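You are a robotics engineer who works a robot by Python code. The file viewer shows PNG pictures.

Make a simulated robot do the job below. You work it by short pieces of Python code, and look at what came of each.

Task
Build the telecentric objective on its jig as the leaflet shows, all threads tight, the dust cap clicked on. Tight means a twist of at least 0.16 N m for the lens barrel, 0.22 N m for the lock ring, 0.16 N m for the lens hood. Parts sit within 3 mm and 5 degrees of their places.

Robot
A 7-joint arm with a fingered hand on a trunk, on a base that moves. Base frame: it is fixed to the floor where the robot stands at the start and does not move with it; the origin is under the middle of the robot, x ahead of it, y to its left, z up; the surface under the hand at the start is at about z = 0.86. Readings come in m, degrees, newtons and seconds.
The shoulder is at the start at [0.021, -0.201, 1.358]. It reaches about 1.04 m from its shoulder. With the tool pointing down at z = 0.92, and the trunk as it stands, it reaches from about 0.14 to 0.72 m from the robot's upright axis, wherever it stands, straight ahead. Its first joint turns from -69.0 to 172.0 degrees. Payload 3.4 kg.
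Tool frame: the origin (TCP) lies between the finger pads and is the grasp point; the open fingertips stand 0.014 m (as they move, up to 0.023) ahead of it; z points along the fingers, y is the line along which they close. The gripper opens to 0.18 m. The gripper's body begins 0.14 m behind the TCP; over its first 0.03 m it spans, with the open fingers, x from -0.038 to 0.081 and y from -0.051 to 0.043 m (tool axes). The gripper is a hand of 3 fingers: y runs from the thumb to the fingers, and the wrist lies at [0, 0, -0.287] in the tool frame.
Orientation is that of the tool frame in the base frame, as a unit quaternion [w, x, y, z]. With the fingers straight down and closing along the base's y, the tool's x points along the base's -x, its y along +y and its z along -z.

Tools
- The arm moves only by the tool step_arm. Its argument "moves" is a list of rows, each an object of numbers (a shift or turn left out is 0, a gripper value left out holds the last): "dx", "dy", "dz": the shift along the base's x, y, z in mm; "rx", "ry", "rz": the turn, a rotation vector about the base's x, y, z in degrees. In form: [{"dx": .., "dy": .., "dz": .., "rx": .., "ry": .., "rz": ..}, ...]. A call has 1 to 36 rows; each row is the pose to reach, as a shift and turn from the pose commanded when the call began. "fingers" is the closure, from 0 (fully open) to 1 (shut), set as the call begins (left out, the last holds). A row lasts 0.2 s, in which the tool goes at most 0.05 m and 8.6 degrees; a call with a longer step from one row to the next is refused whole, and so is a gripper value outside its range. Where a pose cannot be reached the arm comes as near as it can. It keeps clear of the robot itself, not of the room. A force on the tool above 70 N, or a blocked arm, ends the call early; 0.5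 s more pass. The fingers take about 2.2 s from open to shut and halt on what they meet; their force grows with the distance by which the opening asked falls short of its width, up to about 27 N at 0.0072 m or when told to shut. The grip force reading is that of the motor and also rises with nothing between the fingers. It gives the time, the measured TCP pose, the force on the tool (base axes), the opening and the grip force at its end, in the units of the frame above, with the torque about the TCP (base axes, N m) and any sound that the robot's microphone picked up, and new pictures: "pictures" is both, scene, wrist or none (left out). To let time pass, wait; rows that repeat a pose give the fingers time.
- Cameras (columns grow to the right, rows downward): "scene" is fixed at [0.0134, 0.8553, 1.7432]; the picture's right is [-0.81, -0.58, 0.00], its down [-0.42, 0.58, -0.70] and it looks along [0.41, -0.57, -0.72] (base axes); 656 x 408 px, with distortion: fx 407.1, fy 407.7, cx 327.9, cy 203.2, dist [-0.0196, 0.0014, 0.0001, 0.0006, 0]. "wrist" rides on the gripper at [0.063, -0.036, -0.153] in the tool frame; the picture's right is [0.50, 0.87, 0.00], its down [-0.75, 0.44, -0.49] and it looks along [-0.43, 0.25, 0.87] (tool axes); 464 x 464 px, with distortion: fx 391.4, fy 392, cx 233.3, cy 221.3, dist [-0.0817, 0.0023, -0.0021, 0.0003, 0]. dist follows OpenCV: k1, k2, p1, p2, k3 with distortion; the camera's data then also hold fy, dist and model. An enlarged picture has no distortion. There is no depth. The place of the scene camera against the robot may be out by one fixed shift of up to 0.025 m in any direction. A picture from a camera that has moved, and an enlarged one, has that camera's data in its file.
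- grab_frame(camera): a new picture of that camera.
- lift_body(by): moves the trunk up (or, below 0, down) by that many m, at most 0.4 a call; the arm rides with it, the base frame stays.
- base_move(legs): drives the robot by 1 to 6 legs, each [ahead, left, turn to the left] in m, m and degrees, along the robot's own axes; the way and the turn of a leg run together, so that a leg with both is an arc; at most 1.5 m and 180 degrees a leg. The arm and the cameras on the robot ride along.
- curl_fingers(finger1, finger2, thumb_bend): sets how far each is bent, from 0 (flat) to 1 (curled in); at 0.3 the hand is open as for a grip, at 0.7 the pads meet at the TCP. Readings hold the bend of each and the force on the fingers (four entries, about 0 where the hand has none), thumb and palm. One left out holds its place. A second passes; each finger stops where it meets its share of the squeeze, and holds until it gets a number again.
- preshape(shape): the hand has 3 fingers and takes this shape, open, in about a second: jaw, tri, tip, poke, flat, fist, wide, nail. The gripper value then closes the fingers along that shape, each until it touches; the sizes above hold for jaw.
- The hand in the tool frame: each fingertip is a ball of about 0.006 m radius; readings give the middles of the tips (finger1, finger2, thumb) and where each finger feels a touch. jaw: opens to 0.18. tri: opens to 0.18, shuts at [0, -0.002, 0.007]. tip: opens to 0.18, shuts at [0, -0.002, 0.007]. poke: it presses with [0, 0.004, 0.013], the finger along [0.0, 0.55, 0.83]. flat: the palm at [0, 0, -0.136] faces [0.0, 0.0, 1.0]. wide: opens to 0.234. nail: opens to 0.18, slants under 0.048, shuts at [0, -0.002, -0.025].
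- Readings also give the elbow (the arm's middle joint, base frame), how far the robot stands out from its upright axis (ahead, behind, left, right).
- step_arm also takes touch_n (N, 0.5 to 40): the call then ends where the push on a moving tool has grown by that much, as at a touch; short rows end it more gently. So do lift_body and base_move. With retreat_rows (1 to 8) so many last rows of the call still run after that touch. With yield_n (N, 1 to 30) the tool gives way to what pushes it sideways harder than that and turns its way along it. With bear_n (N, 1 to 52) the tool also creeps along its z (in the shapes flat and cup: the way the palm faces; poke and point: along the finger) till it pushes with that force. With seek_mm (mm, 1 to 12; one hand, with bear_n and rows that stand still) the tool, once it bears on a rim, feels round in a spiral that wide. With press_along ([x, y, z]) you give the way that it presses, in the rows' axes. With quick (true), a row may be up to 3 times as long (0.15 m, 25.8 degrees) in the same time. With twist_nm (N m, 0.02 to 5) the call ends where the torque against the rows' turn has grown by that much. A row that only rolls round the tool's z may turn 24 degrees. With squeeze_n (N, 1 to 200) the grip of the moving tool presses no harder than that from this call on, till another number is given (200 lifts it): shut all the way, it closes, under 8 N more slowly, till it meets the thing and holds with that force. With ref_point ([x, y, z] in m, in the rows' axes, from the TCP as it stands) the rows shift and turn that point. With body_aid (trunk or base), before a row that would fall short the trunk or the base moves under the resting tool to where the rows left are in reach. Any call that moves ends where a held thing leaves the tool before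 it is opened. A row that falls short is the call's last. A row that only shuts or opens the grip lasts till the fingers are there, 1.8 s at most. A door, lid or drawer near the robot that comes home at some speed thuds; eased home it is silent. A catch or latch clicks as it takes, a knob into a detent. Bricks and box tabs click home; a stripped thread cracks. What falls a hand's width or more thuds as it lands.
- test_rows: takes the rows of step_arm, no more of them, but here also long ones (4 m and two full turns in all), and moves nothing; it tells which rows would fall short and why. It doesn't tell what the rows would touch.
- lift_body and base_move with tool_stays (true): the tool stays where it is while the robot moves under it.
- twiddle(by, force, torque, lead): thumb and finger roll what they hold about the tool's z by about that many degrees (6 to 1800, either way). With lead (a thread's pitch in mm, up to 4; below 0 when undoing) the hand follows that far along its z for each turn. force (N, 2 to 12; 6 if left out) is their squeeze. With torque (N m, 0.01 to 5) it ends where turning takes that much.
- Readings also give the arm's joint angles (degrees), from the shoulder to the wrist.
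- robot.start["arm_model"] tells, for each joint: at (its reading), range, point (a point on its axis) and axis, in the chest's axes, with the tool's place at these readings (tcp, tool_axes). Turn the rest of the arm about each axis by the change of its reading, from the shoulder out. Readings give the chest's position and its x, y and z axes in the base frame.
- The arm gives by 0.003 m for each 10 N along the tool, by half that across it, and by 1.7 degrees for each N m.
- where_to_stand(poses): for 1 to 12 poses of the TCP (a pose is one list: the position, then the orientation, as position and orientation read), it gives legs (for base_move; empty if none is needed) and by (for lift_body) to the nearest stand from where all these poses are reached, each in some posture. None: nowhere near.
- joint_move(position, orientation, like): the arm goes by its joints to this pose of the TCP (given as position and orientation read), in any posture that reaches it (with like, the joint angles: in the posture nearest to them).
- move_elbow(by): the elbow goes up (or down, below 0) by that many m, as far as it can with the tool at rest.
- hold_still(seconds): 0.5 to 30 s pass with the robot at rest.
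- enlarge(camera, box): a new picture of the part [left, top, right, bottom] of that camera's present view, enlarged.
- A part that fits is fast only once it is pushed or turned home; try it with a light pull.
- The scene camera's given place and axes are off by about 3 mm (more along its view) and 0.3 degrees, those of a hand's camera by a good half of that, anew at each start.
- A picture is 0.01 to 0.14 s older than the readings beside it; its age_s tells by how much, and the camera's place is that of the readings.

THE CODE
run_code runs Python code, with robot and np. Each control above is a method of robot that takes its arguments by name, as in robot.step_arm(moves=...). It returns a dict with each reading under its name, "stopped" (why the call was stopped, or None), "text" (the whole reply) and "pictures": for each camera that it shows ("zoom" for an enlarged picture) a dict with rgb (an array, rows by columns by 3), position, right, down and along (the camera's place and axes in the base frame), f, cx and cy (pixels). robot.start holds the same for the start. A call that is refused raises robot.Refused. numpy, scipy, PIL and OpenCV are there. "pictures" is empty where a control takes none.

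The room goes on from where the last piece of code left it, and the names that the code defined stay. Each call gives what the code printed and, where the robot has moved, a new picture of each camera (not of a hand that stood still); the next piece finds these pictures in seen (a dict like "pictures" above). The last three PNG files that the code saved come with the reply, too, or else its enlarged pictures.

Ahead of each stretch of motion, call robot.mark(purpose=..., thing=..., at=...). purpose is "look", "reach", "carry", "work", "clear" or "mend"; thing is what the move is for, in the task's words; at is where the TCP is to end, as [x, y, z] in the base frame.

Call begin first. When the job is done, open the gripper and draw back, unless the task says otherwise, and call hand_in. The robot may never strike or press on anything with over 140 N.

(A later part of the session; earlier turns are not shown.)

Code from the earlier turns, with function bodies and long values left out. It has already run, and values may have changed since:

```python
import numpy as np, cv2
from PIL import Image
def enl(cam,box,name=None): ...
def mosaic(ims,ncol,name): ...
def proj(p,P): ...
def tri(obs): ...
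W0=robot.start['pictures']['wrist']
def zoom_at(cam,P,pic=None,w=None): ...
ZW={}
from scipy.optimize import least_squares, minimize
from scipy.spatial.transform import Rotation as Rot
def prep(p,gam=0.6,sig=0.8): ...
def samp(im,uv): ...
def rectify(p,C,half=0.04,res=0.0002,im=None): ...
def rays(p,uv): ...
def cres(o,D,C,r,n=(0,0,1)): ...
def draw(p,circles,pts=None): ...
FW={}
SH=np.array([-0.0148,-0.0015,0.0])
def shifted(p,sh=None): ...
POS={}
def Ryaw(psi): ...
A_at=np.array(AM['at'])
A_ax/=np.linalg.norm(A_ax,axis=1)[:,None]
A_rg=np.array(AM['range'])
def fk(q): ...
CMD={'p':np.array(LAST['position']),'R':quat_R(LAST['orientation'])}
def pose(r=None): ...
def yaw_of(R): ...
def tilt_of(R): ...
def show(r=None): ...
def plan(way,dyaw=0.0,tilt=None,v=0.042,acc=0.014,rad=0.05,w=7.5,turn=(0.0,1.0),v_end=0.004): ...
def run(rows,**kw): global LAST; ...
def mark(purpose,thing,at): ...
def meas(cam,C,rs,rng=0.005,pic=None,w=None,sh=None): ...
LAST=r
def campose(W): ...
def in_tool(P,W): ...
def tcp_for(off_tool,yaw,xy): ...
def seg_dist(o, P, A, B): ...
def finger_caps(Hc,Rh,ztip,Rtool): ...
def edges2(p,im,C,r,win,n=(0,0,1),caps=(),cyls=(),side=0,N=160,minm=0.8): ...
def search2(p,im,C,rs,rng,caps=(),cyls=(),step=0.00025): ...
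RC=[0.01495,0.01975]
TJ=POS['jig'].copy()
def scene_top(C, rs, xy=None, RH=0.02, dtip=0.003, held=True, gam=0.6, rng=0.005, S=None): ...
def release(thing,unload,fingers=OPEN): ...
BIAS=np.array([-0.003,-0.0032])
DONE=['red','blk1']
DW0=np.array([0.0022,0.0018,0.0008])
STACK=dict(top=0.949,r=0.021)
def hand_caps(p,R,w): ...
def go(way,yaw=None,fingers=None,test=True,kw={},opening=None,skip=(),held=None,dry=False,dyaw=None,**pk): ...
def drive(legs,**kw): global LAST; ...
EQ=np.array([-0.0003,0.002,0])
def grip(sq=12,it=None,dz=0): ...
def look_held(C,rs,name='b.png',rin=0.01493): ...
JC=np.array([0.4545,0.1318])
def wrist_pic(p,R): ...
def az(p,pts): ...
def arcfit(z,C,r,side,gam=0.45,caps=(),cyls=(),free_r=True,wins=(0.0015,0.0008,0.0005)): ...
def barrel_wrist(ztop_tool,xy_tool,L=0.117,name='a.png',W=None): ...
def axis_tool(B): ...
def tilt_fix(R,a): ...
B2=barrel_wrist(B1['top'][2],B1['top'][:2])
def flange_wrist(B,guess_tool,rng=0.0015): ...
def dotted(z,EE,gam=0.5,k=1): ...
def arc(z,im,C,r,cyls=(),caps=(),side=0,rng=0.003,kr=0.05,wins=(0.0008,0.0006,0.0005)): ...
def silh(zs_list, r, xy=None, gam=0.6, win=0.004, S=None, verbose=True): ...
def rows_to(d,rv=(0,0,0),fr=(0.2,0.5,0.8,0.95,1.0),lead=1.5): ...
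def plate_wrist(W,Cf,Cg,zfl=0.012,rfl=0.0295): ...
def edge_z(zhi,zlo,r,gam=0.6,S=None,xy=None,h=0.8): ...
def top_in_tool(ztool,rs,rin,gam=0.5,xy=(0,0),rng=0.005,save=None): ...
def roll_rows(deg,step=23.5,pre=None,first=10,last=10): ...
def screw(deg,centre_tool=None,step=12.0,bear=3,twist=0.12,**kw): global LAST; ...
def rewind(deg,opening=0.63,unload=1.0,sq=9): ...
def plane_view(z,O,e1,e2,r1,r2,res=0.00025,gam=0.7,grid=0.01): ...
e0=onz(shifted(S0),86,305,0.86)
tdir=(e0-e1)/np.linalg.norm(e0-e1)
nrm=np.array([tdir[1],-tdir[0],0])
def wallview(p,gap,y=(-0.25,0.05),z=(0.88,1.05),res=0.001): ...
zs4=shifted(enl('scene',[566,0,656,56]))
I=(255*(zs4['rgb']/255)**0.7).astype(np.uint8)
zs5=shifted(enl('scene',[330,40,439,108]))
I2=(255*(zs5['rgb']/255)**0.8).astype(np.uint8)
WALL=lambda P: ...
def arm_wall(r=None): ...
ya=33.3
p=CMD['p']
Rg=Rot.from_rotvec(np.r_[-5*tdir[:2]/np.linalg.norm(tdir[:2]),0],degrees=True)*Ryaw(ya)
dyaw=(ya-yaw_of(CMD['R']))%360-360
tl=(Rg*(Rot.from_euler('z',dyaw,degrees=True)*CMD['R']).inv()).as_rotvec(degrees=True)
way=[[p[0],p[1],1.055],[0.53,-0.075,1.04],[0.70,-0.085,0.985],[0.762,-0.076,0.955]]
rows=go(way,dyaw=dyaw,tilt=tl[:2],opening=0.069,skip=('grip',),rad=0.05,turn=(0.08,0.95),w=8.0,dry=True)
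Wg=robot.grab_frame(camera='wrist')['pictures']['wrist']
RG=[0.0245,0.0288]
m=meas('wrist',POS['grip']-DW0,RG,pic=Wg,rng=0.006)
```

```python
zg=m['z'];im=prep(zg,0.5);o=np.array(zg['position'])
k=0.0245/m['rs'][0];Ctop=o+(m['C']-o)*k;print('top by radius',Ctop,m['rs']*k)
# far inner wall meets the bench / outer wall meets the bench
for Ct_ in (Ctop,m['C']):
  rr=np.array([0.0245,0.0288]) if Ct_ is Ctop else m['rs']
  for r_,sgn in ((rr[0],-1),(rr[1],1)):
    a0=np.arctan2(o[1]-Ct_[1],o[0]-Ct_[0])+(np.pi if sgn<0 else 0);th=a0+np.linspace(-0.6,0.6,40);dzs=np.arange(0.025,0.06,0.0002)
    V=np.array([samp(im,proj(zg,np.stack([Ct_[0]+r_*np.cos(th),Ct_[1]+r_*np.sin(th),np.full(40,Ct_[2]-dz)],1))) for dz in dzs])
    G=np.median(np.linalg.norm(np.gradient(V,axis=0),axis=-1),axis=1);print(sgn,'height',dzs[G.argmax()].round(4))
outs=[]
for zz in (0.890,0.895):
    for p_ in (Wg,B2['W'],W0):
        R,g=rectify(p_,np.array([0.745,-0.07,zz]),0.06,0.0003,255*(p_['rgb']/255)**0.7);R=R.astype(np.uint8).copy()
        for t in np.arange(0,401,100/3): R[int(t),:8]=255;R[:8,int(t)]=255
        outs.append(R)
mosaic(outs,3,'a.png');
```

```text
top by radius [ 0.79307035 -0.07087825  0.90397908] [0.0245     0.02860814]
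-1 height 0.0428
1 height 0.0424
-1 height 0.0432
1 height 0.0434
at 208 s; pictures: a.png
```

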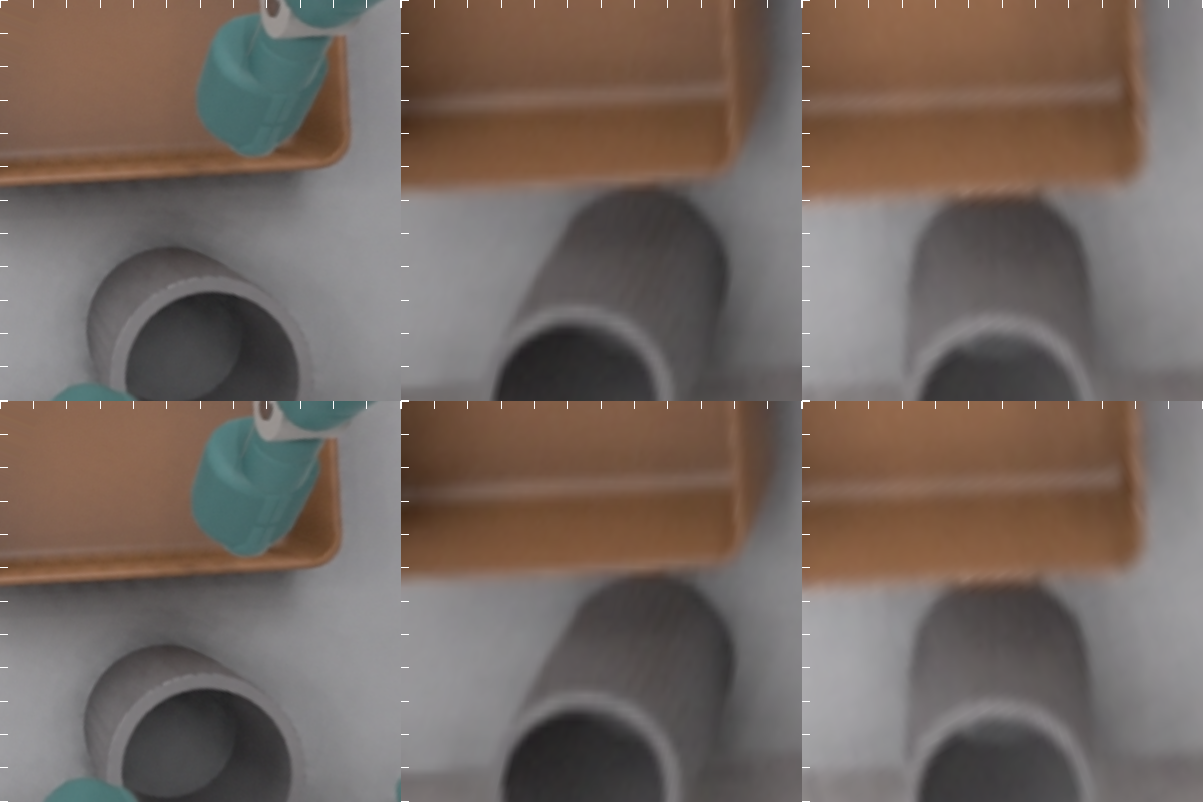

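```python
r=robot.move_elbow(by=0.225);LAST=r;show(r);arm_wall()
```

```text
t 209.9 stop None p [ 0.7632 -0.0723  0.9544] cmd [ 0.762 -0.076  0.955] yaw 33.1 tilt [4.97 0.16] F [-0.2, 0.2, 0.5] T [0.02, 0.05, 0.04] w 0.0689 g 0.1
   q [90.0, 42.6, -107.7, 73.8, -88.3, 68.8, 93.1] tips [[0.0356, 0.0206, 0.0072], [-0.0344, 0.0191, 0.0064], [-0.0004, -0.0415, 0.0075]] ff [0.0, 0.1, 0.0, 0.1, 0.1, 0.0]
    {'out of reach, approached as far as the arm can': 'row 1'}
elbow [ 0.4742 -0.2914  1.35  ] forearm az 40 wrist to wall mm 25
at 210 s; pictures: scene, wrist
```

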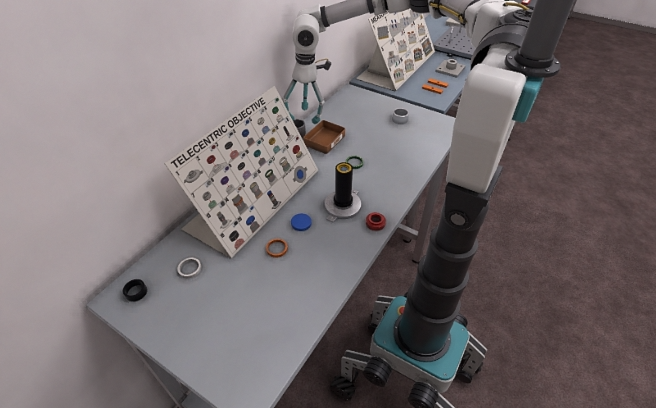

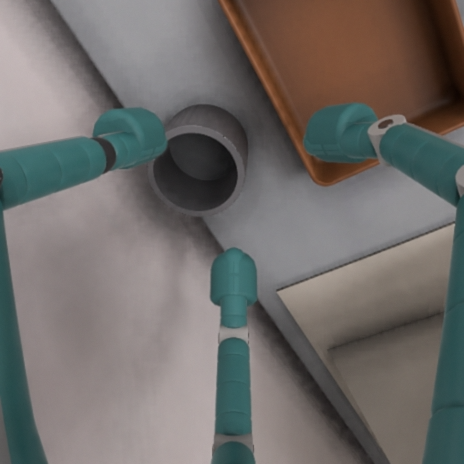

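```python
print(r['text'])
def fkb(q,r=None):
    r=r or LAST;P,R,pts=fk(q);ca=np.array(r['chest axes']).T;cp=np.array(r['chest position'])
    return cp+ca@P,Rot.from_matrix(ca@R),[cp+ca@x for x in pts]
def ik(P,R,q0,extra=None,r=None,wq=1e-5):
    def f(q):
        p,Rq,pts=fkb(q,r);e=[(p-P),(Rq*R.inv()).as_rotvec()*0.3,(q-q0)*wq]
        if extra: e.append(extra(q,pts))
        return np.concatenate(e)
    s=least_squares(f,np.clip(q0,A_rg[:,0]+0.1,A_rg[:,1]-0.1),bounds=(A_rg[:,0],A_rg[:,1]));return s.x,np.linalg.norm(s.fun[:6])
def wrist_gap(q,r=None):
    p,R,pts=fkb(q,r);wr=p+R.apply([0,0,-0.287])
    Rr=np.eye(3)
    for i in range(5): Rr=Rr@Rot.from_rotvec(A_ax[i]*np.radians(q[i]-A_at[i])).as_matrix()
    ax=np.array((r or LAST)['chest axes']).T@Rr@A_ax[5]
    return wr,ax
q=np.array(LAST['joint angles']);P,R,_=fkb(q);print(P,wrist_gap(q))
for ez in (1.35,1.39,1.42,1.45,1.47,1.49,1.50):
    q,e=ik(P,R,q,lambda q,pts:np.array([pts[3][2]-ez]));wr,ax=wrist_gap(q)
    print(ez,q.round(0),round(e,4),fkb(q)[2][3].round(3),'axis6',ax.round(2))
```

```text
t: 209.9
position: [0.7632, -0.0723, 0.9544]
orientation: [0.042, -0.284, 0.958, -0.011]
wrist_force: [-0.2, 0.2, 0.5]
torque: [0.02, 0.05, 0.04]
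gripper_width: 0.0689
grasp_force: 0.1
shape: jaw
bend: [0.54, 0.55, 0.55]
finger forces: [0.0, 0.1, 0.0, 0.1, 0.1, 0.0]
fingertips: [[0.0356, 0.0206, 0.0072], [-0.0344, 0.0191, 0.0064], [-0.0004, -0.0415, 0.0075]]
joint angles: [90.0, 42.6, -107.7, 73.8, -88.3, 68.8, 93.1]
elbow: [0.4742, -0.2914, 1.35]
out of reach, approached as far as the arm can: row 1
trunk travel left (down, up): [-0.468, 0.075]
robot x, y, heading: [0.1179, 0.1221, 4.8]
stands out: [0.691, 0.282, 0.267, 0.524]
chest position: [0.1224, 0.1142, 1.3609]
chest axes: [[0.9967, 0.0814, -0.0063], [-0.0814, 0.9967, 0.0045], [0.0067, -0.004, 1.0]]
[ 0.76017594 -0.06981618  0.95833215] (array([ 0.73479133, -0.06934252,  1.24420694]), array([-0.5884203 ,  0.80683829, -0.05355044]))
1.35 [  90.   43. -108.   74.  -88.   69.   93.] 0.0 [ 0.477 -0.293  1.35 ] axis6 [-0.59  0.81 -0.05]
1.39 [  99.   40. -124.   74.  -78.   61.   92.] 0.0 [ 0.485 -0.279  1.39 ] axis6 [-0.57  0.82 -0.05]
1.42 [ 105.   36. -136.   75.  -69.   55.   90.] 0.0 [ 0.491 -0.262  1.42 ] axis6 [-0.55  0.84 -0.05]
1.45 [ 110.   32. -147.   76.  -59.   49.   87.] 0.0015 [ 0.495 -0.242  1.448] axis6 [-0.5   0.86 -0.05]
1.47 [ 111.   32. -147.   78.  -61.   48.   89.] 0.0111 [ 0.492 -0.244  1.456] axis6 [-0.53  0.84 -0.06]
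1.49 [ 112.   32. -147.   80.  -63.   48.   91.] 0.0205 [ 0.489 -0.245  1.463] axis6 [-0.56  0.82 -0.08]
1.5 [ 113.   32. -147.   80.  -64.   49.   92.] 0.0252 [ 0.488 -0.245  1.466] axis6 [-0.58  0.81 -0.09]
at 210 s; pictures: none, as the robot has not moved
```

```python
def fake(b):
    r=dict(LAST);b0=np.array(LAST['robot x, y, heading']);Rz=Rot.from_euler('z',b[2]-b0[2],degrees=True)
    r['chest position']=Rz.apply(np.array(LAST['chest position'])-[b0[0],b0[1],0])+[b[0],b[1],0];r['chest axes']=Rz.apply(np.array(LAST['chest axes']));return r
def Rtilt(th,ya=33.3): return Rot.from_rotvec(np.r_[-th*tdir[:2]/np.linalg.norm(tdir[:2]),0],degrees=True)*Ryaw(ya)
def gap_q(q,r=None):
    wr,ax=wrist_gap(q,r);s=-ax@nrm
    return (WALL(wr)-(max(0.095*s,-0.045*s)+0.045*np.sqrt(1-s*s)))*1000
for b in [(0.095,0.24,4.8),(0.085,0.28,4.8),(0.095,0.30,4.8),(0.08,0.32,4.8),(0.10,0.34,4.8),(0.07,0.28,4.8)]:
    rr=fake(b);q0=np.array([85,50,-108,50,-85,65,60.])
    q,e=ik(np.array([0.791,-0.068,0.912]),Rtilt(2),q0,lambda q,pts:np.array([(q[2]+108)*1e-3]),rr)
    qj,ej=ik(np.array([0.456,0.136,1.03]),Ryaw(40),np.array([100,55,-110,120,-90,75,120.]),lambda q,pts:np.array([(q[2]+110)*1e-3]),rr)
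    print(b,q.round(0),round(e,4),'gap',round(gap_q(q,rr)),'| jig',qj.round(0))
```

```text
(0.095, 0.24, 4.8) [  83.   41. -108.   48.  -79.   68.   67.] 0.0 gap 19 | jig [ 101.   49. -110.  125.  -91.   76.  129.]
(0.085, 0.28, 4.8) [  83.   41. -108.   41.  -76.   69.   60.] 0.0 gap 30 | jig [ 101.   56. -110.  125.  -91.   78.  122.]
(0.095, 0.3, 4.8) [  83.   44. -108.   43.  -77.   68.   60.] 0.0 gap 30 | jig [ 101.   60. -110.  127.  -92.   78.  121.]
(0.08, 0.32, 4.8) [  82.   41. -108.   35.  -74.   69.   54.] 0.0 gap 26 | jig [ 101.   63. -110.  125.  -92.   79.  115.]
(0.1, 0.34, 4.8) [  82.   46. -108.   41.  -75.   68.   55.] 0.0 gap 27 | jig [ 101.   68. -110.  128.  -93.   80.  114.]
(0.07, 0.28, 4.8) [  82.   38. -108.   35.  -74.   69.   57.] 0.0 gap 28 | jig [ 101.   55. -110.  122.  -91.   77.  120.]
at 210 s; pictures: none, as the robot has not moved
```

```python
b=np.array(LAST['robot x, y, heading']);d=Rot.from_euler('z',-b[2],degrees=True).apply([0.092-b[0],0.29-b[1],0])
r=drive([[float(d[0]),float(d[1]),0.0]],tool_stays=True)
print('wrist gap now',gap_q(np.array(LAST['joint angles'])))
Wg=robot.grab_frame(camera='wrist')['pictures']['wrist']
m=meas('wrist',[0.7937,-0.0703,0.902],[0.0247,0.0288],pic=Wg,rng=0.006);pc,Rc=campose(Wg);print(m['C'],m['rs'],pc,pc-CMD['p'],tilt_of(Rc),yaw_of(Rc))
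```

```text
base [0.1179 0.1221 4.8   ] -> [0.0908 0.2869 4.9   ] [0.682, 0.282, 0.271, 0.57]
t 214.2 stop None p [ 0.7611 -0.0732  0.9554] cmd [ 0.762 -0.076  0.955] yaw 33.1 tilt [4.86 0.13] F [-0.2, -0.2, -0.2] T [0.0, 0.0, 0.01] w 0.0689 g 0.1
   q [87.2, 52.8, -104.6, 61.6, -84.7, 69.4, 70.1] tips [[0.0356, 0.0206, 0.0072], [-0.0344, 0.0191, 0.0064], [-0.0004, -0.0415, 0.0075]] ff [0.0, 0.0, 0.0, 0.0, 0.0, 0.0]
wrist gap now 63.16636442893284
[ 0.79541613 -0.07032085  0.902     ] [0.02465936 0.02879389] [ 0.76358602 -0.0739351   0.95613635] [0.00158602 0.0020649  0.00113635] [4.84157826 0.09757135] 33.20872969079214
at 214 s; pictures: scene, wrist, 573_zoom.png
```

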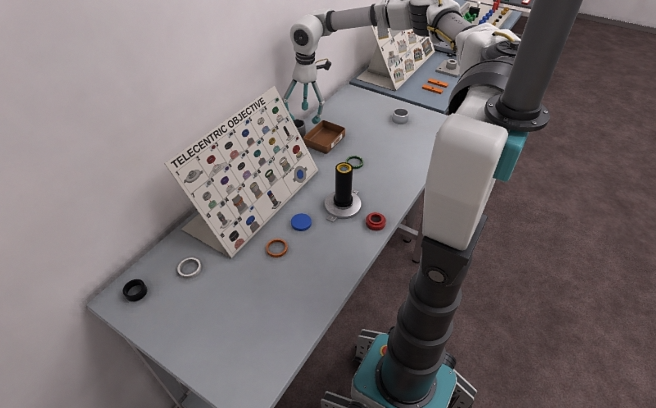

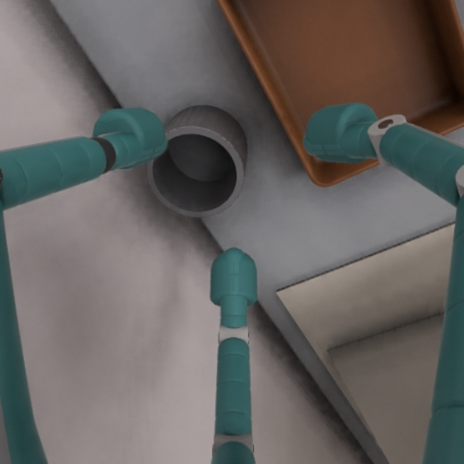

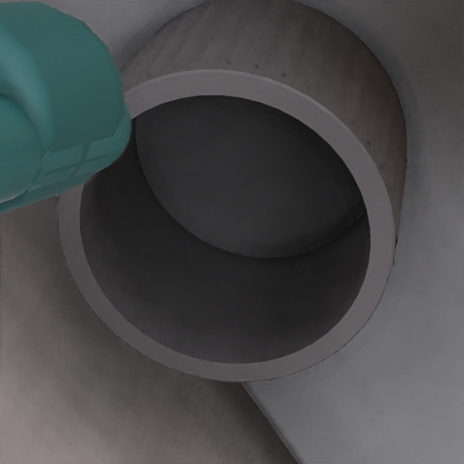

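```python
d=m['C']-pc;p=CMD['p'];T=p+[d[0]+0.0013,d[1]+0.0003,d[2]+0.0058]
mark('reach','grey grip sleeve',T)
tl=(Rtilt(1.5,33.2)*Rc.inv()).as_rotvec(degrees=True)
rows=plan([[T[0],T[1],T[2]+0.024],T],0,tilt=tl[:2],rad=0.012,v=0.012,acc=0.005,turn=(0,0.65),v_end=0.002)
print(len(rows),robot.test_rows(moves=rows)['text'][:100])
c0=CMD['p'].copy()
r=run(rows,fingers=0.633,touch_n=3)
print('wrist gap',gap_q(np.array(LAST['joint angles'])))
it=top_in_tool(0.0058,[0.0247,0.0288],0.0247,save='a.png')
zs=shifted(zoom_at('scene',np.array([0.78,-0.07,0.92])-SH));Image.fromarray(dotted(zs,[],0.7,2)).save('b.png')
```

```text
8 every row is in reach
fingertips at the last pose, as now bent (base frame): [[0.753, -0.071, 0.899]
t 218.1 stop None p [ 0.7926 -0.0699  0.9066] cmd [ 0.7951 -0.0721  0.9067] yaw 33.1 tilt [1.6  0.24] F [0.6, -0.1, -0.3] T [0.04, 0.0, 0.0] w 0.0658 g 0.1
   q [80.8, 42.4, -103.3, 42.5, -80.3, 69.9, 60.9] tips [[0.0338, 0.0189, 0.0068], [-0.034, 0.0186, 0.0068], [-0.0001, -0.0389, 0.0077]] ff [0.0, 0.0, 0.0, 0.0, 0.0, 0.0]
    {"joints allow a turn about the tool's z of": [110.0, -230.0]}
wrist gap 28.660249460345366
top in tool [0.0008 0.0007 0.005 ] [24.7 28.4] [160, 120]
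at 218 s; pictures: scene, wrist, a.png, b.png
```

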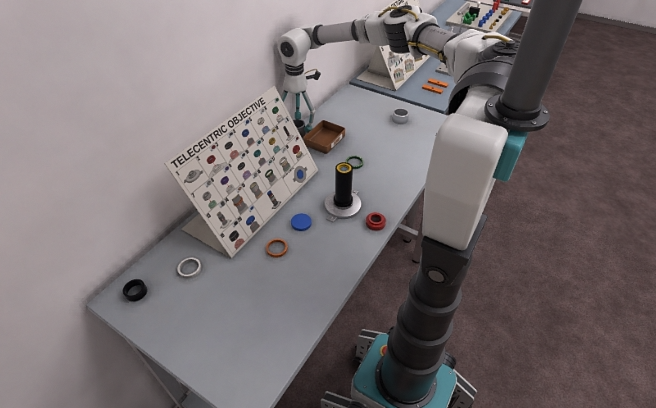

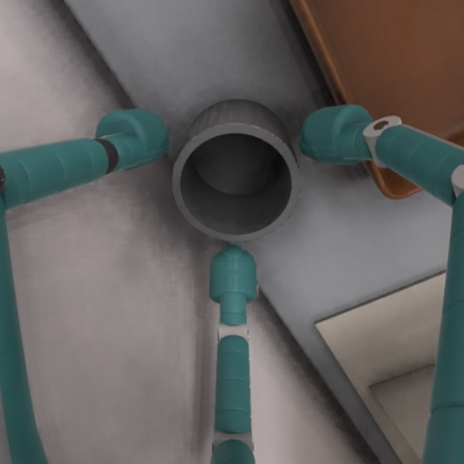

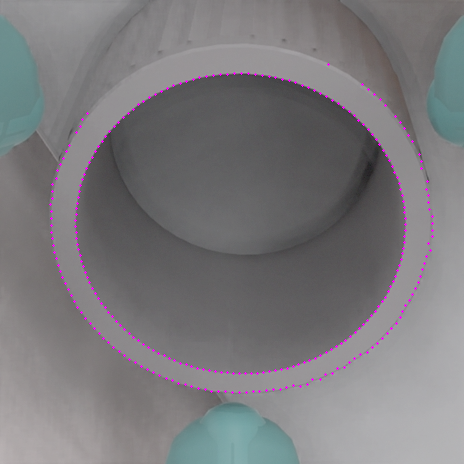

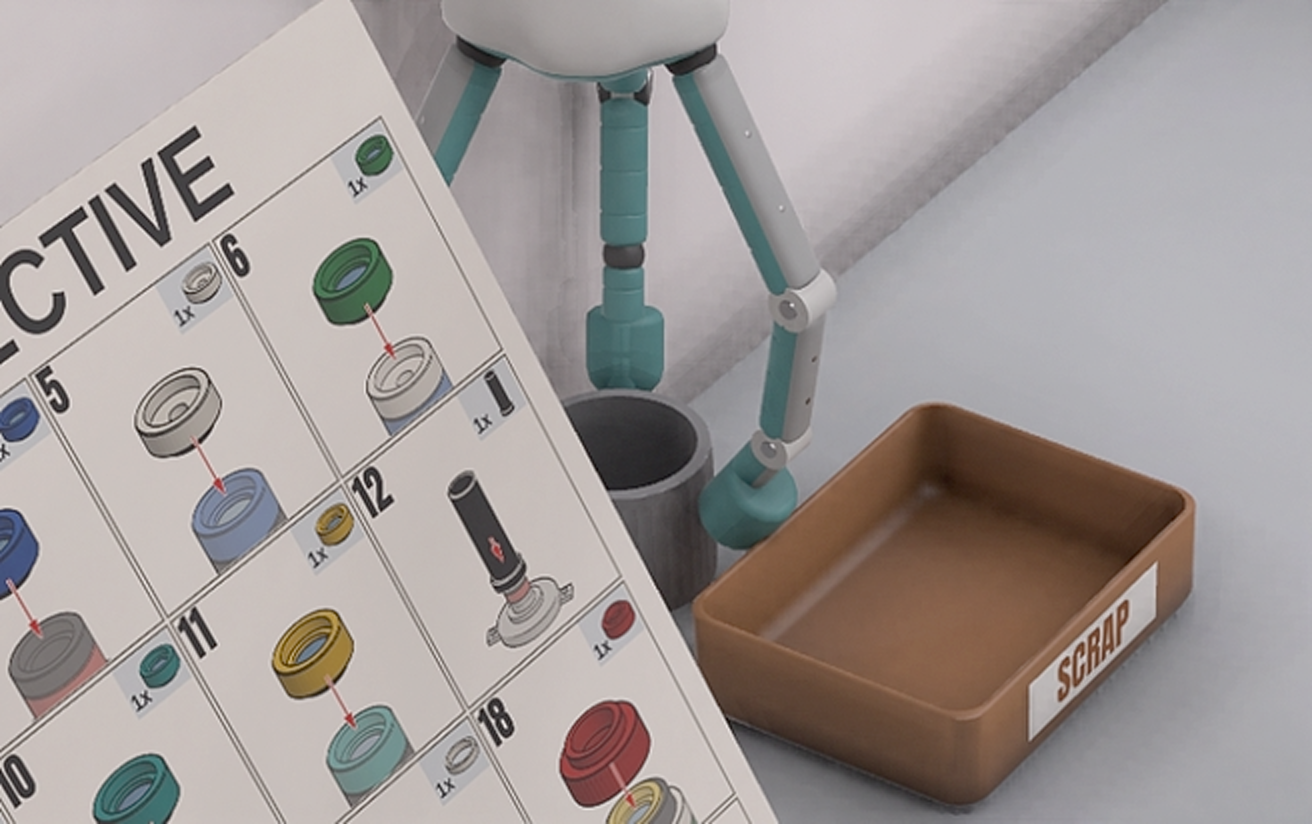

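```python
r=grip(14,dz=-1.2)
it=top_in_tool(0.004,[0.0247,0.0288],0.0247,save='a.png')
```

```text
t 219.9 stop None p [ 0.7936 -0.0694  0.9061] cmd [ 0.7951 -0.0721  0.9055] yaw 33.1 tilt [1.6  0.24] F [0.4, 0.5, -0.6] T [0.02, 0.03, -0.02] w 0.0521 g 14.1
   q [80.7, 42.4, -103.2, 42.4, -80.3, 69.8, 60.9] tips [[0.0279, 0.0168, 0.0068], [-0.0264, 0.0167, 0.0069], [0.0001, -0.0297, 0.0069]] ff [13.3, 13.1, 0.1, 0.0, 13.8, 0.0]
    {'mean force': [0.02, 0.15, -0.05], 'touch': [[0.0251, 0.0162, 0.0068], [-0.0236, 0.0155, 0.0073], [0.0002, -0.0263, 0.0062]], "joints allow a turn about the tool's z of": [110.0, -230.0]}
top in tool [-0.0006  0.0026  0.0039] [24.7  28.56] [160, 144]
at 220 s; pictures: scene, wrist, a.png
```

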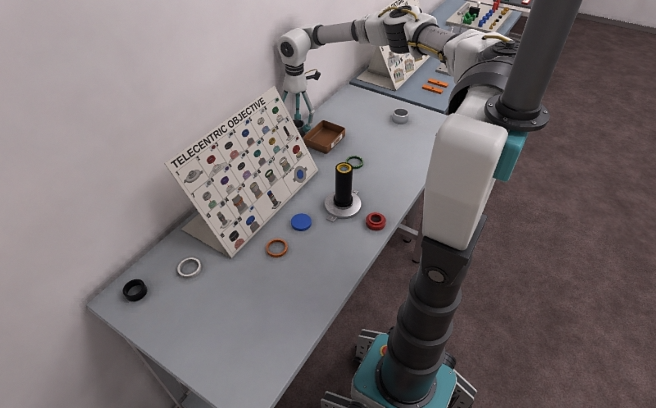

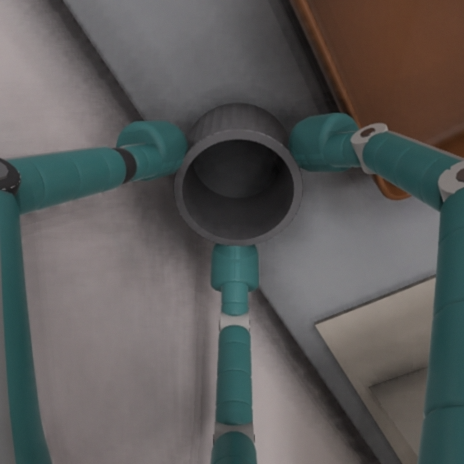

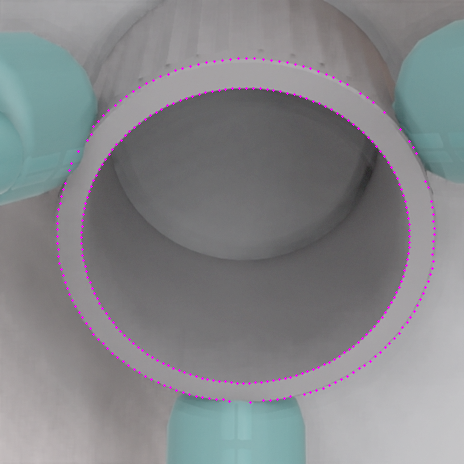

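```python
RB=[0.0207,0.0239]
TB=scene_top(np.r_[TJ[:2],1.0095],RB,held=False,gam=0.45,rng=0.003)
Ty=scene_top(np.r_[TJ[:2],1.0095],RC,held=False,gam=0.6,rng=0.003)
Rend=Rot.from_euler('z',7,degrees=True)*CMD['R']
xy=JC+[0.0003,0.0]-Rend.apply(it)[:2];p=CMD['p']
mark('carry','grey grip sleeve',[xy[0],xy[1],0.9385])
way=[[p[0],p[1],0.975],[0.55,-0.075,1.075],[xy[0],xy[1],1.098],[xy[0],xy[1],1.077]]
r=go(way,dyaw=7,opening=0.054,skip=('grip',),held=(0.029,0.047),rad=0.04,turn=(0.3,0.9))
```

```text
scene: top on axis at z=1.0088, sideways -0.36 mm, r [19.94 23.92], n [151, 131]
scene: top on axis at z=1.0091, sideways -0.54 mm, r [14.92 19.84], n [154, 117]
clear mm [(4, 'tray19'), (8, 'tray18'), (11, 'tray20')] rows 17
t 224.5 stop None p [0.4549 0.1329 1.0766] cmd [0.4559 0.1294 1.077 ] yaw 40.1 tilt [1.37 0.26] F [0.5, 0.2, -1.1] T [0.0, 0.01, -0.05] w 0.0509 g 14.2
   q [101.7, 60.1, -102.2, 128.3, -88.3, 84.2, 122.3] tips [[0.0279, 0.0168, 0.0068], [-0.0264, 0.0167, 0.0069], [0.0005, -0.0306, 0.0066]] ff [13.7, 13.9, 0.0, 0.0, 11.6, 0.1]
    {'touch': [[0.0248, 0.0166, 0.0067], [-0.0235, 0.0144, 0.0078], [-0.0004, -0.0265, 0.0067]], "joints allow a turn about the tool's z of": [50.0, -290.0]}
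at 225 s; pictures: scene, wrist, s.png
```

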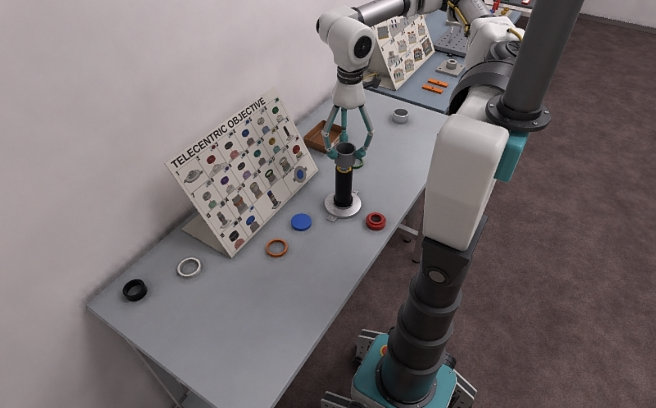

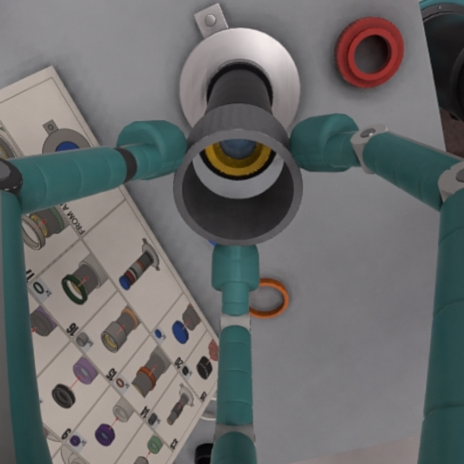

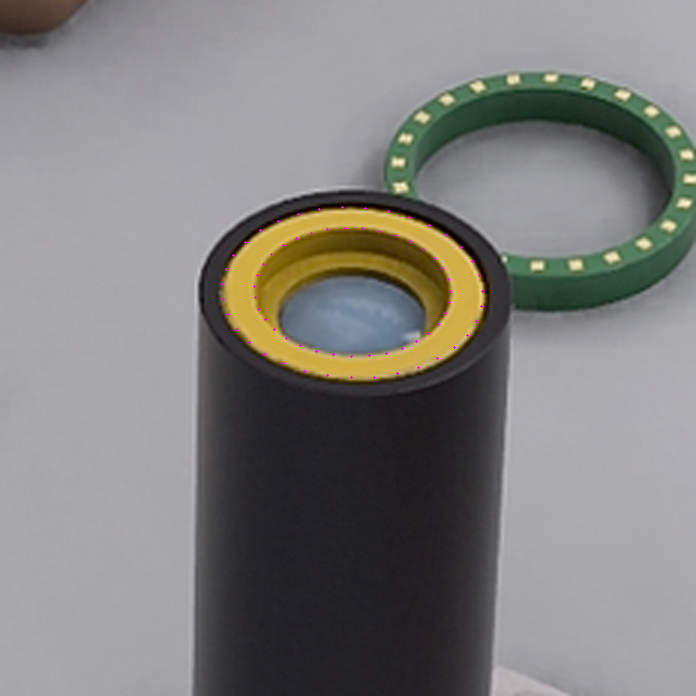

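```python
def visible(o,P,caps=(),cyls=()):
    v=np.ones(len(P),bool)
    for A,B,r in caps: v&=seg_dist(o,P,A,B)>r
    for c in cyls:
        C,r,z0,z1=c[:4];rin=c[4] if len(c)>4 else -1
        for z in np.linspace(z0,z1,14):
            t=(z-o[2])/(P[:,2]-o[2]);Q=o+(P-o)*t[:,None];d=np.linalg.norm(Q[:,:2]-C[:2],axis=1)
            v&=~((t<0.999)&(d<r)&(d>rin))
    return v
def ring_joint(it,T,rin,rout,h,rsT,dtip=0.005,gam=0.5,rng=0.003,rngT=0.0025,name='a.png',top_rs=None,bottom=True,dW0=None,wT=None,tilt_sd=0.02,bot_out=True):
    dW0=DW0 if dW0 is None else np.array(dW0)
    W=robot.grab_frame(camera='wrist')['pictures']['wrist'];pc,Rt=campose(W);S=robot.grab_frame(camera='scene')['pictures']['scene']
    Hc=pc+Rt.apply(it);T=np.array(T,float);rsH=top_rs or [rin,rout-0.0003];wT=wT or [1]*len(rsT)
    d=(Hc-W['position'])@W['along'];zH=zoom_at('wrist',Hc-[0,0,h*0.3],W,int(2*(rout+0.005+h*0.15)/d*391))
    d=(T-W['position'])@W['along'];zT=zoom_at('wrist',T,W,max(77,int(2*(max(rsT)+0.007)/d*391)))
    sH=shifted(zoom_at('scene',Hc-[0,0,h/2]-SH,S));im={id(z):prep(z,gam) for z in (zH,zT,sH)}
    oW=np.array(W['position']);oS=np.array(sH['position'])
    def occ(H): return finger_caps(H,rout,H[2]-dtip,Rt),[(H,rout+0.0008,H[2]-h,H[2],(rin-0.0008) if rin else -1)]
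    Hw=search2(zH,im[id(zH)],Hc,rsH,rng,occ(Hc)[0])
    Tw=search2(zT,im[id(zT)],T-dW0,rsT,rngT,*occ(Hw));dW=T-Tw
    Hs=search2(sH,im[id(sH)],Hw+dW,rsH,rng+0.0005,occ(Hw+dW)[0])
    # start on both rays
    H=tri([(shifted(zH,dW),*proj(zH,Hw)[0]),(sH,*proj(sH,Hs)[0])])[0]
    spec=[('H',0,r_,c,0,w_*wc) for r_,w_ in zip(rsH,(1,0.4,0.4)) for c,wc in (('w',1),('s',0.6))]+[('T',0,r_,'w',0,w_) for r_,w_ in zip(rsT,wT)]
    if bottom:
        if rin: spec+=[('H',-h,rin,'w',-1,0.7)]
        if bot_out: spec+=[('H',-h,rout-0.0002,'w',1,0.3),('H',-h,rout-0.0002,'s',1,0.3)]
    keys=sorted({(s[0],s[1],s[2]) for s in spec});r0=np.array([k[2] for k in keys]);x=np.r_[H,dW,0,0,r0]
    def cen(s,x):
        n=np.array([x[6],x[7],1.]);n/=np.linalg.norm(n)
        return (x[:3]+n*s[1],n) if s[0]=='H' else (T,np.array([0,0,1.]))
    for it_,win in enumerate((0.001,0.0008,0.0006,0.00045)):
        obs=[]
        for s in spec:
            C,n=cen(s,x);r_=x[8+keys.index(s[:3])];z=sH if s[3]=='s' else (zH if s[0]=='H' else zT);sh=x[3:6] if s[3]=='w' else np.zeros(3)
            caps,cyl=occ(x[:3]-sh)
            if s[0]=='H': cyl=[(x[:3]-sh,rout,x[2]-sh[2]-0.001,x[2]-sh[2],rin-0.001)] if s[4]<0 else ()
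            E=edges2(z,im[id(z)],C-sh,r_,win*(1.6 if s[1] and it_<2 else 1),n=n,caps=caps,cyls=cyl,side=s[4]);obs.append((z,E,rays(z,E) if len(E) else np.zeros((0,3))))
        def f(x):
            out=[]
            for s,(z,E,D) in zip(spec,obs):
                C,n=cen(s,x);out.append(s[5]*cres(oS if s[3]=='s' else oW+x[3:6],D,C,x[8+keys.index(s[:3])],n))
            return np.concatenate(out+[np.repeat((x[3:6]-dW0)*0.03,3),np.repeat((x[8:]-r0)*0.5,4),np.repeat(x[6:8]*0.00005/tilt_sd,2)])
        sol=least_squares(f,x,loss='cauchy',f_scale=0.00012,x_scale=np.r_[[0.001]*6,0.02,0.02,[0.001]*len(keys)]);x=sol.x
    H=x[:3];n=np.array([x[6],x[7],1.]);M=H-n*h;inh=in_tool(H-x[3:6],W)
    print('top-target',((H-T)*1000).round(2),'mouth-target',((M-T)*1000).round(2),'tilt',np.degrees(x[6:8]).round(2),'dW',(x[3:6]*1000).round(1),'res',round(np.median(np.abs(sol.fun))*1000,3))
    print('   r',[(k[0],k[1],round(v*1000,2)) for k,v in zip(keys,x[8:])],'n',[len(o_[1]) for o_ in obs],'in tool',inh.round(4),'hand tilt',tilt_of(Rt).round(2))
    Is=dotted(sH,[o_[1] for o_ in obs if o_[0] is sH],gam+0.1,2);u,v=(proj(sH,H-[0,0,h/2+0.005])[0]*2).astype(int);Is=np.pad(Is,((240,240),(240,240),(0,0)))[v+8:v+472,u+8:u+472]
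    mosaic([dotted(zH,[o_[1] for o_ in obs if o_[0] is zH],gam+0.1),dotted(zT,[o_[1] for o_ in obs if o_[0] is zT],gam+0.1),Is],3,name)
    return dict(H=H,M=M,rel=H-T,mouth=M-T,tilt=np.degrees(x[6:8]),inh=inh,dW=x[3:6],Rt=Rt)
TBx=(TB+Ty)/2
J=ring_joint(it,TBx,0.0247,0.0289,0.043,[0.01495,0.024],wT=[0.5,1])
```

```text
top-target [-1.4  -1.17 67.81] mouth-target [-1.04 -1.14 24.81] tilt [-0.49 -0.03] dW [2.4 1.6 1.1] res 0.031
   r [('H', -0.043, np.float64(24.6)), ('H', -0.043, np.float64(28.72)), ('H', 0, np.float64(24.5)), ('H', 0, np.float64(28.46)), ('T', 0, np.float64(15.07)), ('T', 0, np.float64(23.39))] n [159, 149, 121, 73, 78, 67, 72, 59, 46] in tool [0.     0.0022 0.0025] hand tilt [1.45 0.23]
at 225 s; pictures: a.png
```

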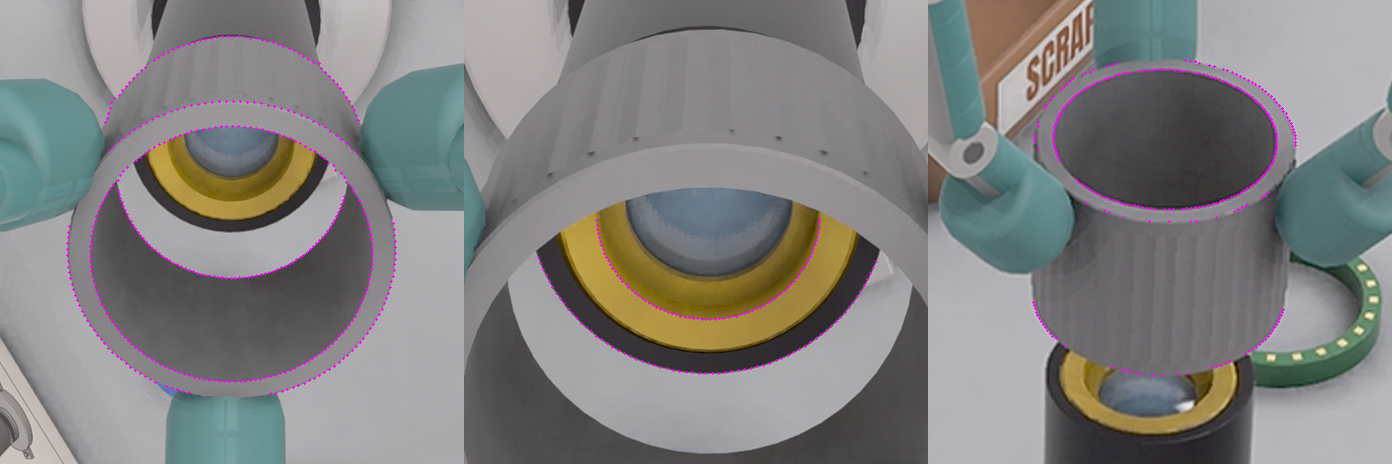

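```python
def slide(J,h,depth,extra=(0,0),over=2.5,touch=4,fix=1.0,end=(0,0)):
    # mouth onto the axis, then down by depth (mm) below the target's top
    t=J['tilt']*fix;rv=np.array([t[1],-t[0],0]);arm=J['M']-J['H']+J['Rt'].apply(J['inh'])
    mv=np.cross(np.radians(rv),arm)*1000
    dx,dy=-J['mouth'][:2]*1000-mv[:2]+extra;g=J['mouth'][2]*1000
    zs=[g*0.25,g*0.5,g-6,g-3,g,g+2.5,g+5];fr=[0.5,0.9,1,1,1,1,1]
    D=g+depth;x=g+5
    zs=[z for z in zs if z<D-1];x=zs[-1]
    while x<D-22: x+=16;zs.append(x)
    zs+=[z for z in (D-6,D-2.5) if z>zs[-1]+1]+[D,D+over];fr+=[1]*len(zs)
    rows=[dict(dx=dx*f+end[0]*max(0,z-g)/depth,dy=dy*f+end[1]*max(0,z-g)/depth,dz=-z,rx=rv[0]*f,ry=rv[1]*f) for z,f in zip(zs,fr)]
    c0=CMD['p'].copy();R0=CMD['R'];z0=pose()[0][2];r=run(rows,touch_n=touch)
    if r['stopped']:
        CMD['p']=np.array([c0[0]+rows[-1]['dx']/1000,c0[1]+rows[-1]['dy']/1000,c0[2]+pose()[0][2]-z0]);CMD['R']=Rot.from_rotvec(rv,degrees=True)*R0
    print('went %.1f of %.1f'%((z0-pose()[0][2])*1000,D));return r
r=slide(J,0.043,116.3,extra=(-0.1,-0.45))
z=edge_z(0.945,0.875,0.029);Image.fromarray(dotted(z,[],0.6,2)).save('a.png')
```

```text
t 231.7 stop stopped in row 17: the force on the tool changed by as much as was asked; the commanded pose now lies on the row's line, as far along as the tool got p [0.4564 0.1335 0.9379] cmd [0.4564 0.1335 0.9379] yaw 40.0 tilt [1.05 0.14] F [0.4, -2.1, 1.5] T [-0.03, -0.02, 0.0] w 0.0513 g 14.1
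   q [86.0, 56.4, -108.5, 123.0, -105.6, 72.9, 124.2] tips [[0.0279, 0.0168, 0.0068], [-0.0279, 0.0166, 0.0072], [0.0005, -0.0306, 0.0066]] ff [14.1, 14.3, 0.1, 0.0, 12.5, 0.0]
    {'touch': [[0.0254, 0.0158, 0.0071], [-0.0243, 0.0149, 0.0068], [0.0007, -0.0263, 0.0073]], "joints allow a turn about the tool's z of": [50.0, -300.0], 'stopped in row 17': "the force on the tool changed by as much as was asked; the commanded pose now lies on the row's line, as far along as the tool got"}
went 138.7 of 141.1
edges [(0.9412, 10.6), (0.9409, 13.2), (0.9372, 3.2), (0.9361, 3.5), (0.8927, 15.6), (0.8814, 11.8), (0.879, 4.0)]
at 232 s; pictures: scene, wrist, a.png
```

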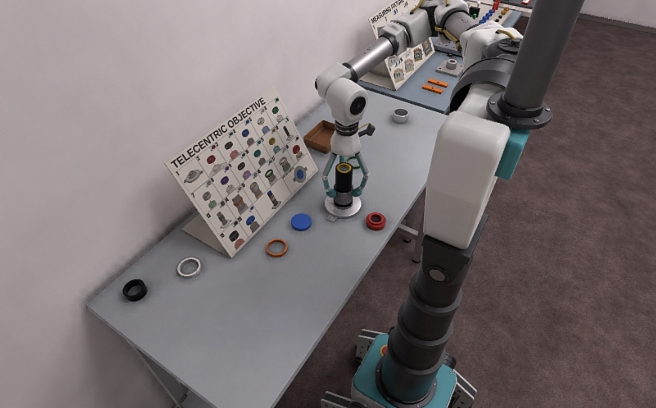

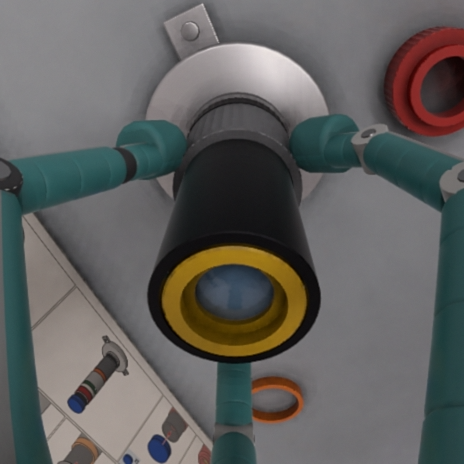

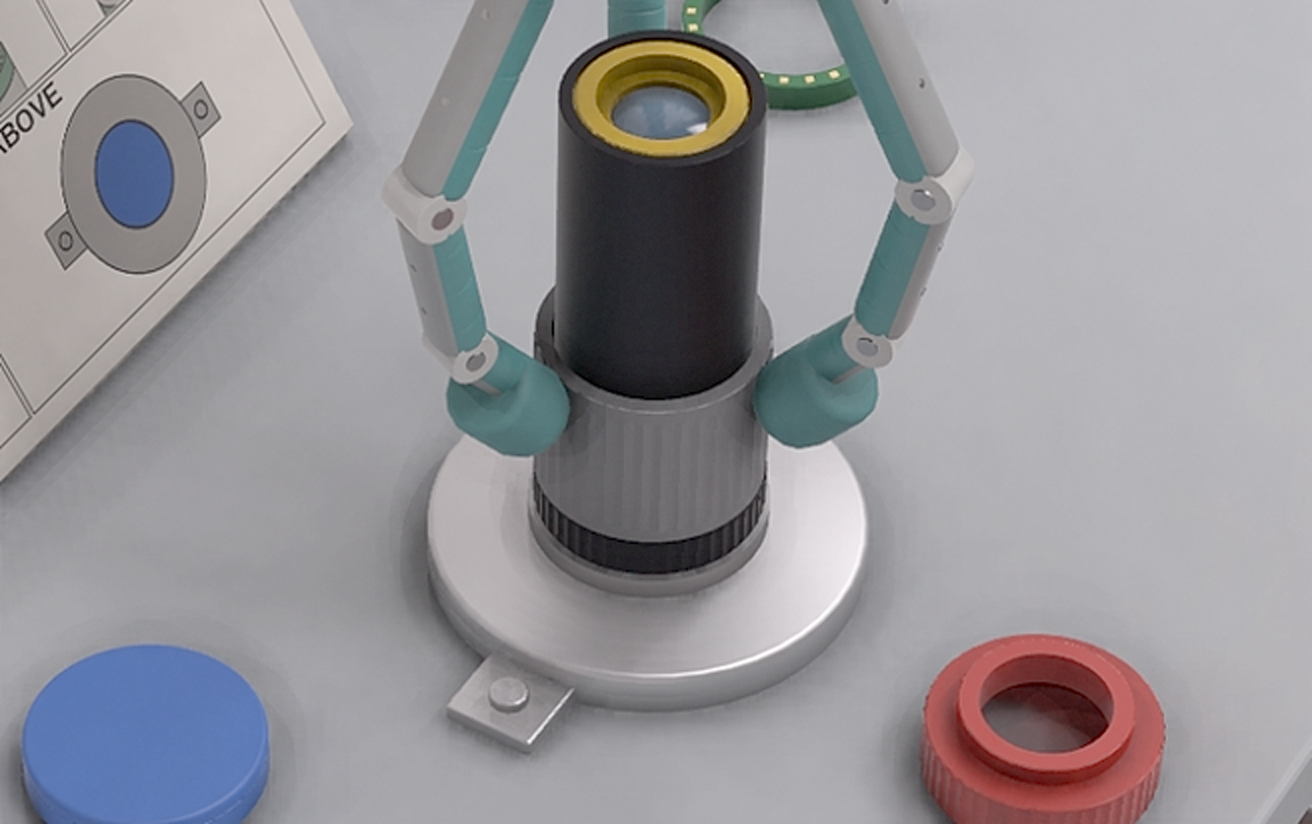

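```python
DONE.append('grip');STACK.update(top=1.011,r=0.026)
def finger_caps(Hc,Rh,ztip,Rtool):
    caps=[]
    for a in (30,150,270):
        u=Rtool.apply([np.cos(np.radians(a)),np.sin(np.radians(a)),0]);up=np.array([0,0,1.])
        tip=np.array([Hc[0],Hc[1],ztip])+u*(Rh+0.005)
        caps+= [(tip+u*0.005+up*0.002,tip+u*0.017+up*0.014,0.0125),(tip+u*0.024+up*0.027,tip+u*0.035+up*0.08,0.010),(tip+u*0.035+up*0.08,np.array([Hc[0],Hc[1],ztip])+u*0.035+up*0.145,0.011)]
    return caps
def level(R=None):
    # tilt (deg about x,y) that makes the hand upright, from the readings
    t=(tilt_of(pose()[1])+tilt_of(campose(robot.grab_frame(camera='wrist')['pictures']['wrist'])[1]))/2
    return np.array([-t[1],t[0]])
def reach2(k,thing,yaw,z,fingers,z1,z2,dry=False,dyaw=None,tilt=None,via=None,turn=(0.25,0.85),rad=0.035,w=7.5,off=None):
    xy=tcp_for(EQ if off is None else off,yaw,POS[k][:2]+BIAS);p=CMD['p']
    if not dry: mark('reach',thing,[xy[0],xy[1],z])
    way=[[p[0],p[1],z1]]+(via or [])+[[xy[0],xy[1],z2],[xy[0],xy[1],z]]
    return go(way,yaw=yaw,dyaw=dyaw,fingers=fingers,turn=turn,rad=rad,opening=0.18*(1-fingers),skip=(k,),dry=dry,tilt=tilt,w=w)
r=release('grey grip sleeve',1.0,fingers=0.58)
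tl=level();print(tl)
r=reach2('orange','orange ring',35,0.8775,0.58,1.06,1.0,tilt=tl,via=[[0.475,0.25,1.05]])
RO_=[0.0246,0.0285]
W=robot.grab_frame(camera='wrist')['pictures']['wrist'];pc,Rc=campose(W);print(pc-CMD['p'],tilt_of(Rc))
it=top_in_tool(0.0105,RO_,0.0246,save='a.png',rng=0.006)
```

```text
t 232.6 stop None p [0.4568 0.1334 0.9379] cmd [0.4573 0.1301 0.9393] yaw 40.0 tilt [0.9  0.21] F [0.2, 0.6, -0.1] T [-0.03, -0.01, -0.02] w 0.0652 g 0.1
   q [86.0, 56.5, -108.5, 123.0, -105.5, 72.8, 124.0] tips [[0.0344, 0.0201, 0.0063], [-0.033, 0.0206, 0.0064], [0.0002, -0.0383, 0.007]] ff [0.1, 0.0, 0.0, 0.0, 0.1, 0.0]
    {"joints allow a turn about the tool's z of": [50.0, -300.0]}
[-0.10236772  0.91004053]
clear mm [(28, 'cap'), (28, 'stack'), (42, 'leaflet')] rows 15
t 236.3 stop None p [0.5087 0.3743 0.8749] cmd [0.5093 0.372  0.8775] yaw 35.2 tilt [0.11 0.03] F [0.4, 0.1, 0.0] T [0.03, 0.01, 0.01] w 0.0757 g 0.1
   q [79.4, 16.1, -106.8, 91.6, -101.8, 70.9, 138.8] tips [[0.0391, 0.0222, 0.0072], [-0.0376, 0.0221, 0.0066], [0.0002, -0.0434, 0.007]] ff [0.0, 0.1, 0.0, 0.0, 0.0, 0.1]
    {"joints allow a turn about the tool's z of": [30.0, -310.0]}
[ 0.00069375  0.00168953 -0.00194871] [ 0.11883452 -0.09812227]
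top in tool [0.     0.0016 0.0078] [24.6  28.57] [159, 159]
at 236 s; pictures: scene, wrist, a.png
```

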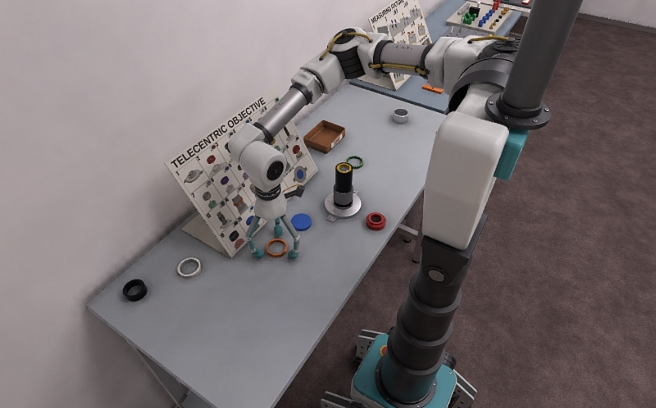

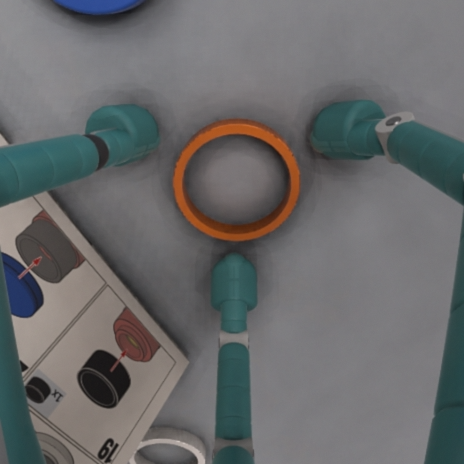

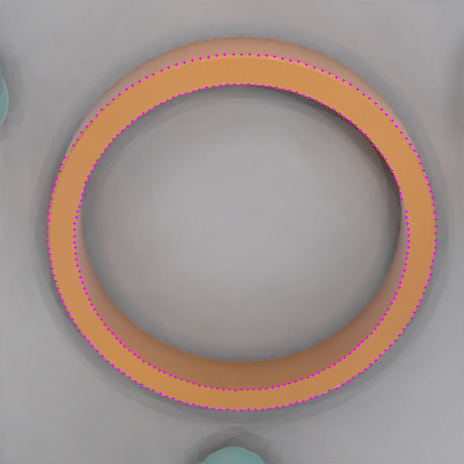

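```python
CMD['p'][2]=0.8741
r=grip(12,dz=-0.3)
it=top_in_tool(0.0075,RO_,0.0246,save='a.png',rng=0.005)
zs=shifted(zoom_at('scene',POS['orange']-SH));Image.fromarray(dotted(zs,[],0.7,2)[150:650,300:1000]).save('b.png')
```

```text
t 238.7 stop None p [0.509  0.3752 0.8762] cmd [0.5093 0.372  0.8738] yaw 35.2 tilt [0.11 0.03] F [0.7, -0.5, 0.0] T [0.01, 0.02, 0.0] w 0.0528 g 12.1
   q [79.4, 16.0, -106.8, 91.6, -101.8, 71.0, 138.9] tips [[0.0292, 0.0165, 0.0068], [-0.0285, 0.0166, 0.0063], [-0.0009, -0.0299, 0.0062]] ff [11.5, 10.2, 0.1, 0.0, 11.5, 0.0]
    {'mean force': [-0.1, 0.07, 0.06], 'touch': [[0.0257, 0.0152, 0.0069], [-0.0251, 0.0155, 0.0059], [0.0007, -0.0257, 0.0053]], "joints allow a turn about the tool's z of": [30.0, -310.0]}
top in tool [-0.0001  0.0029  0.0077] [24.6  28.55] [157, 148]
at 239 s; pictures: scene, wrist, a.png, b.png
```

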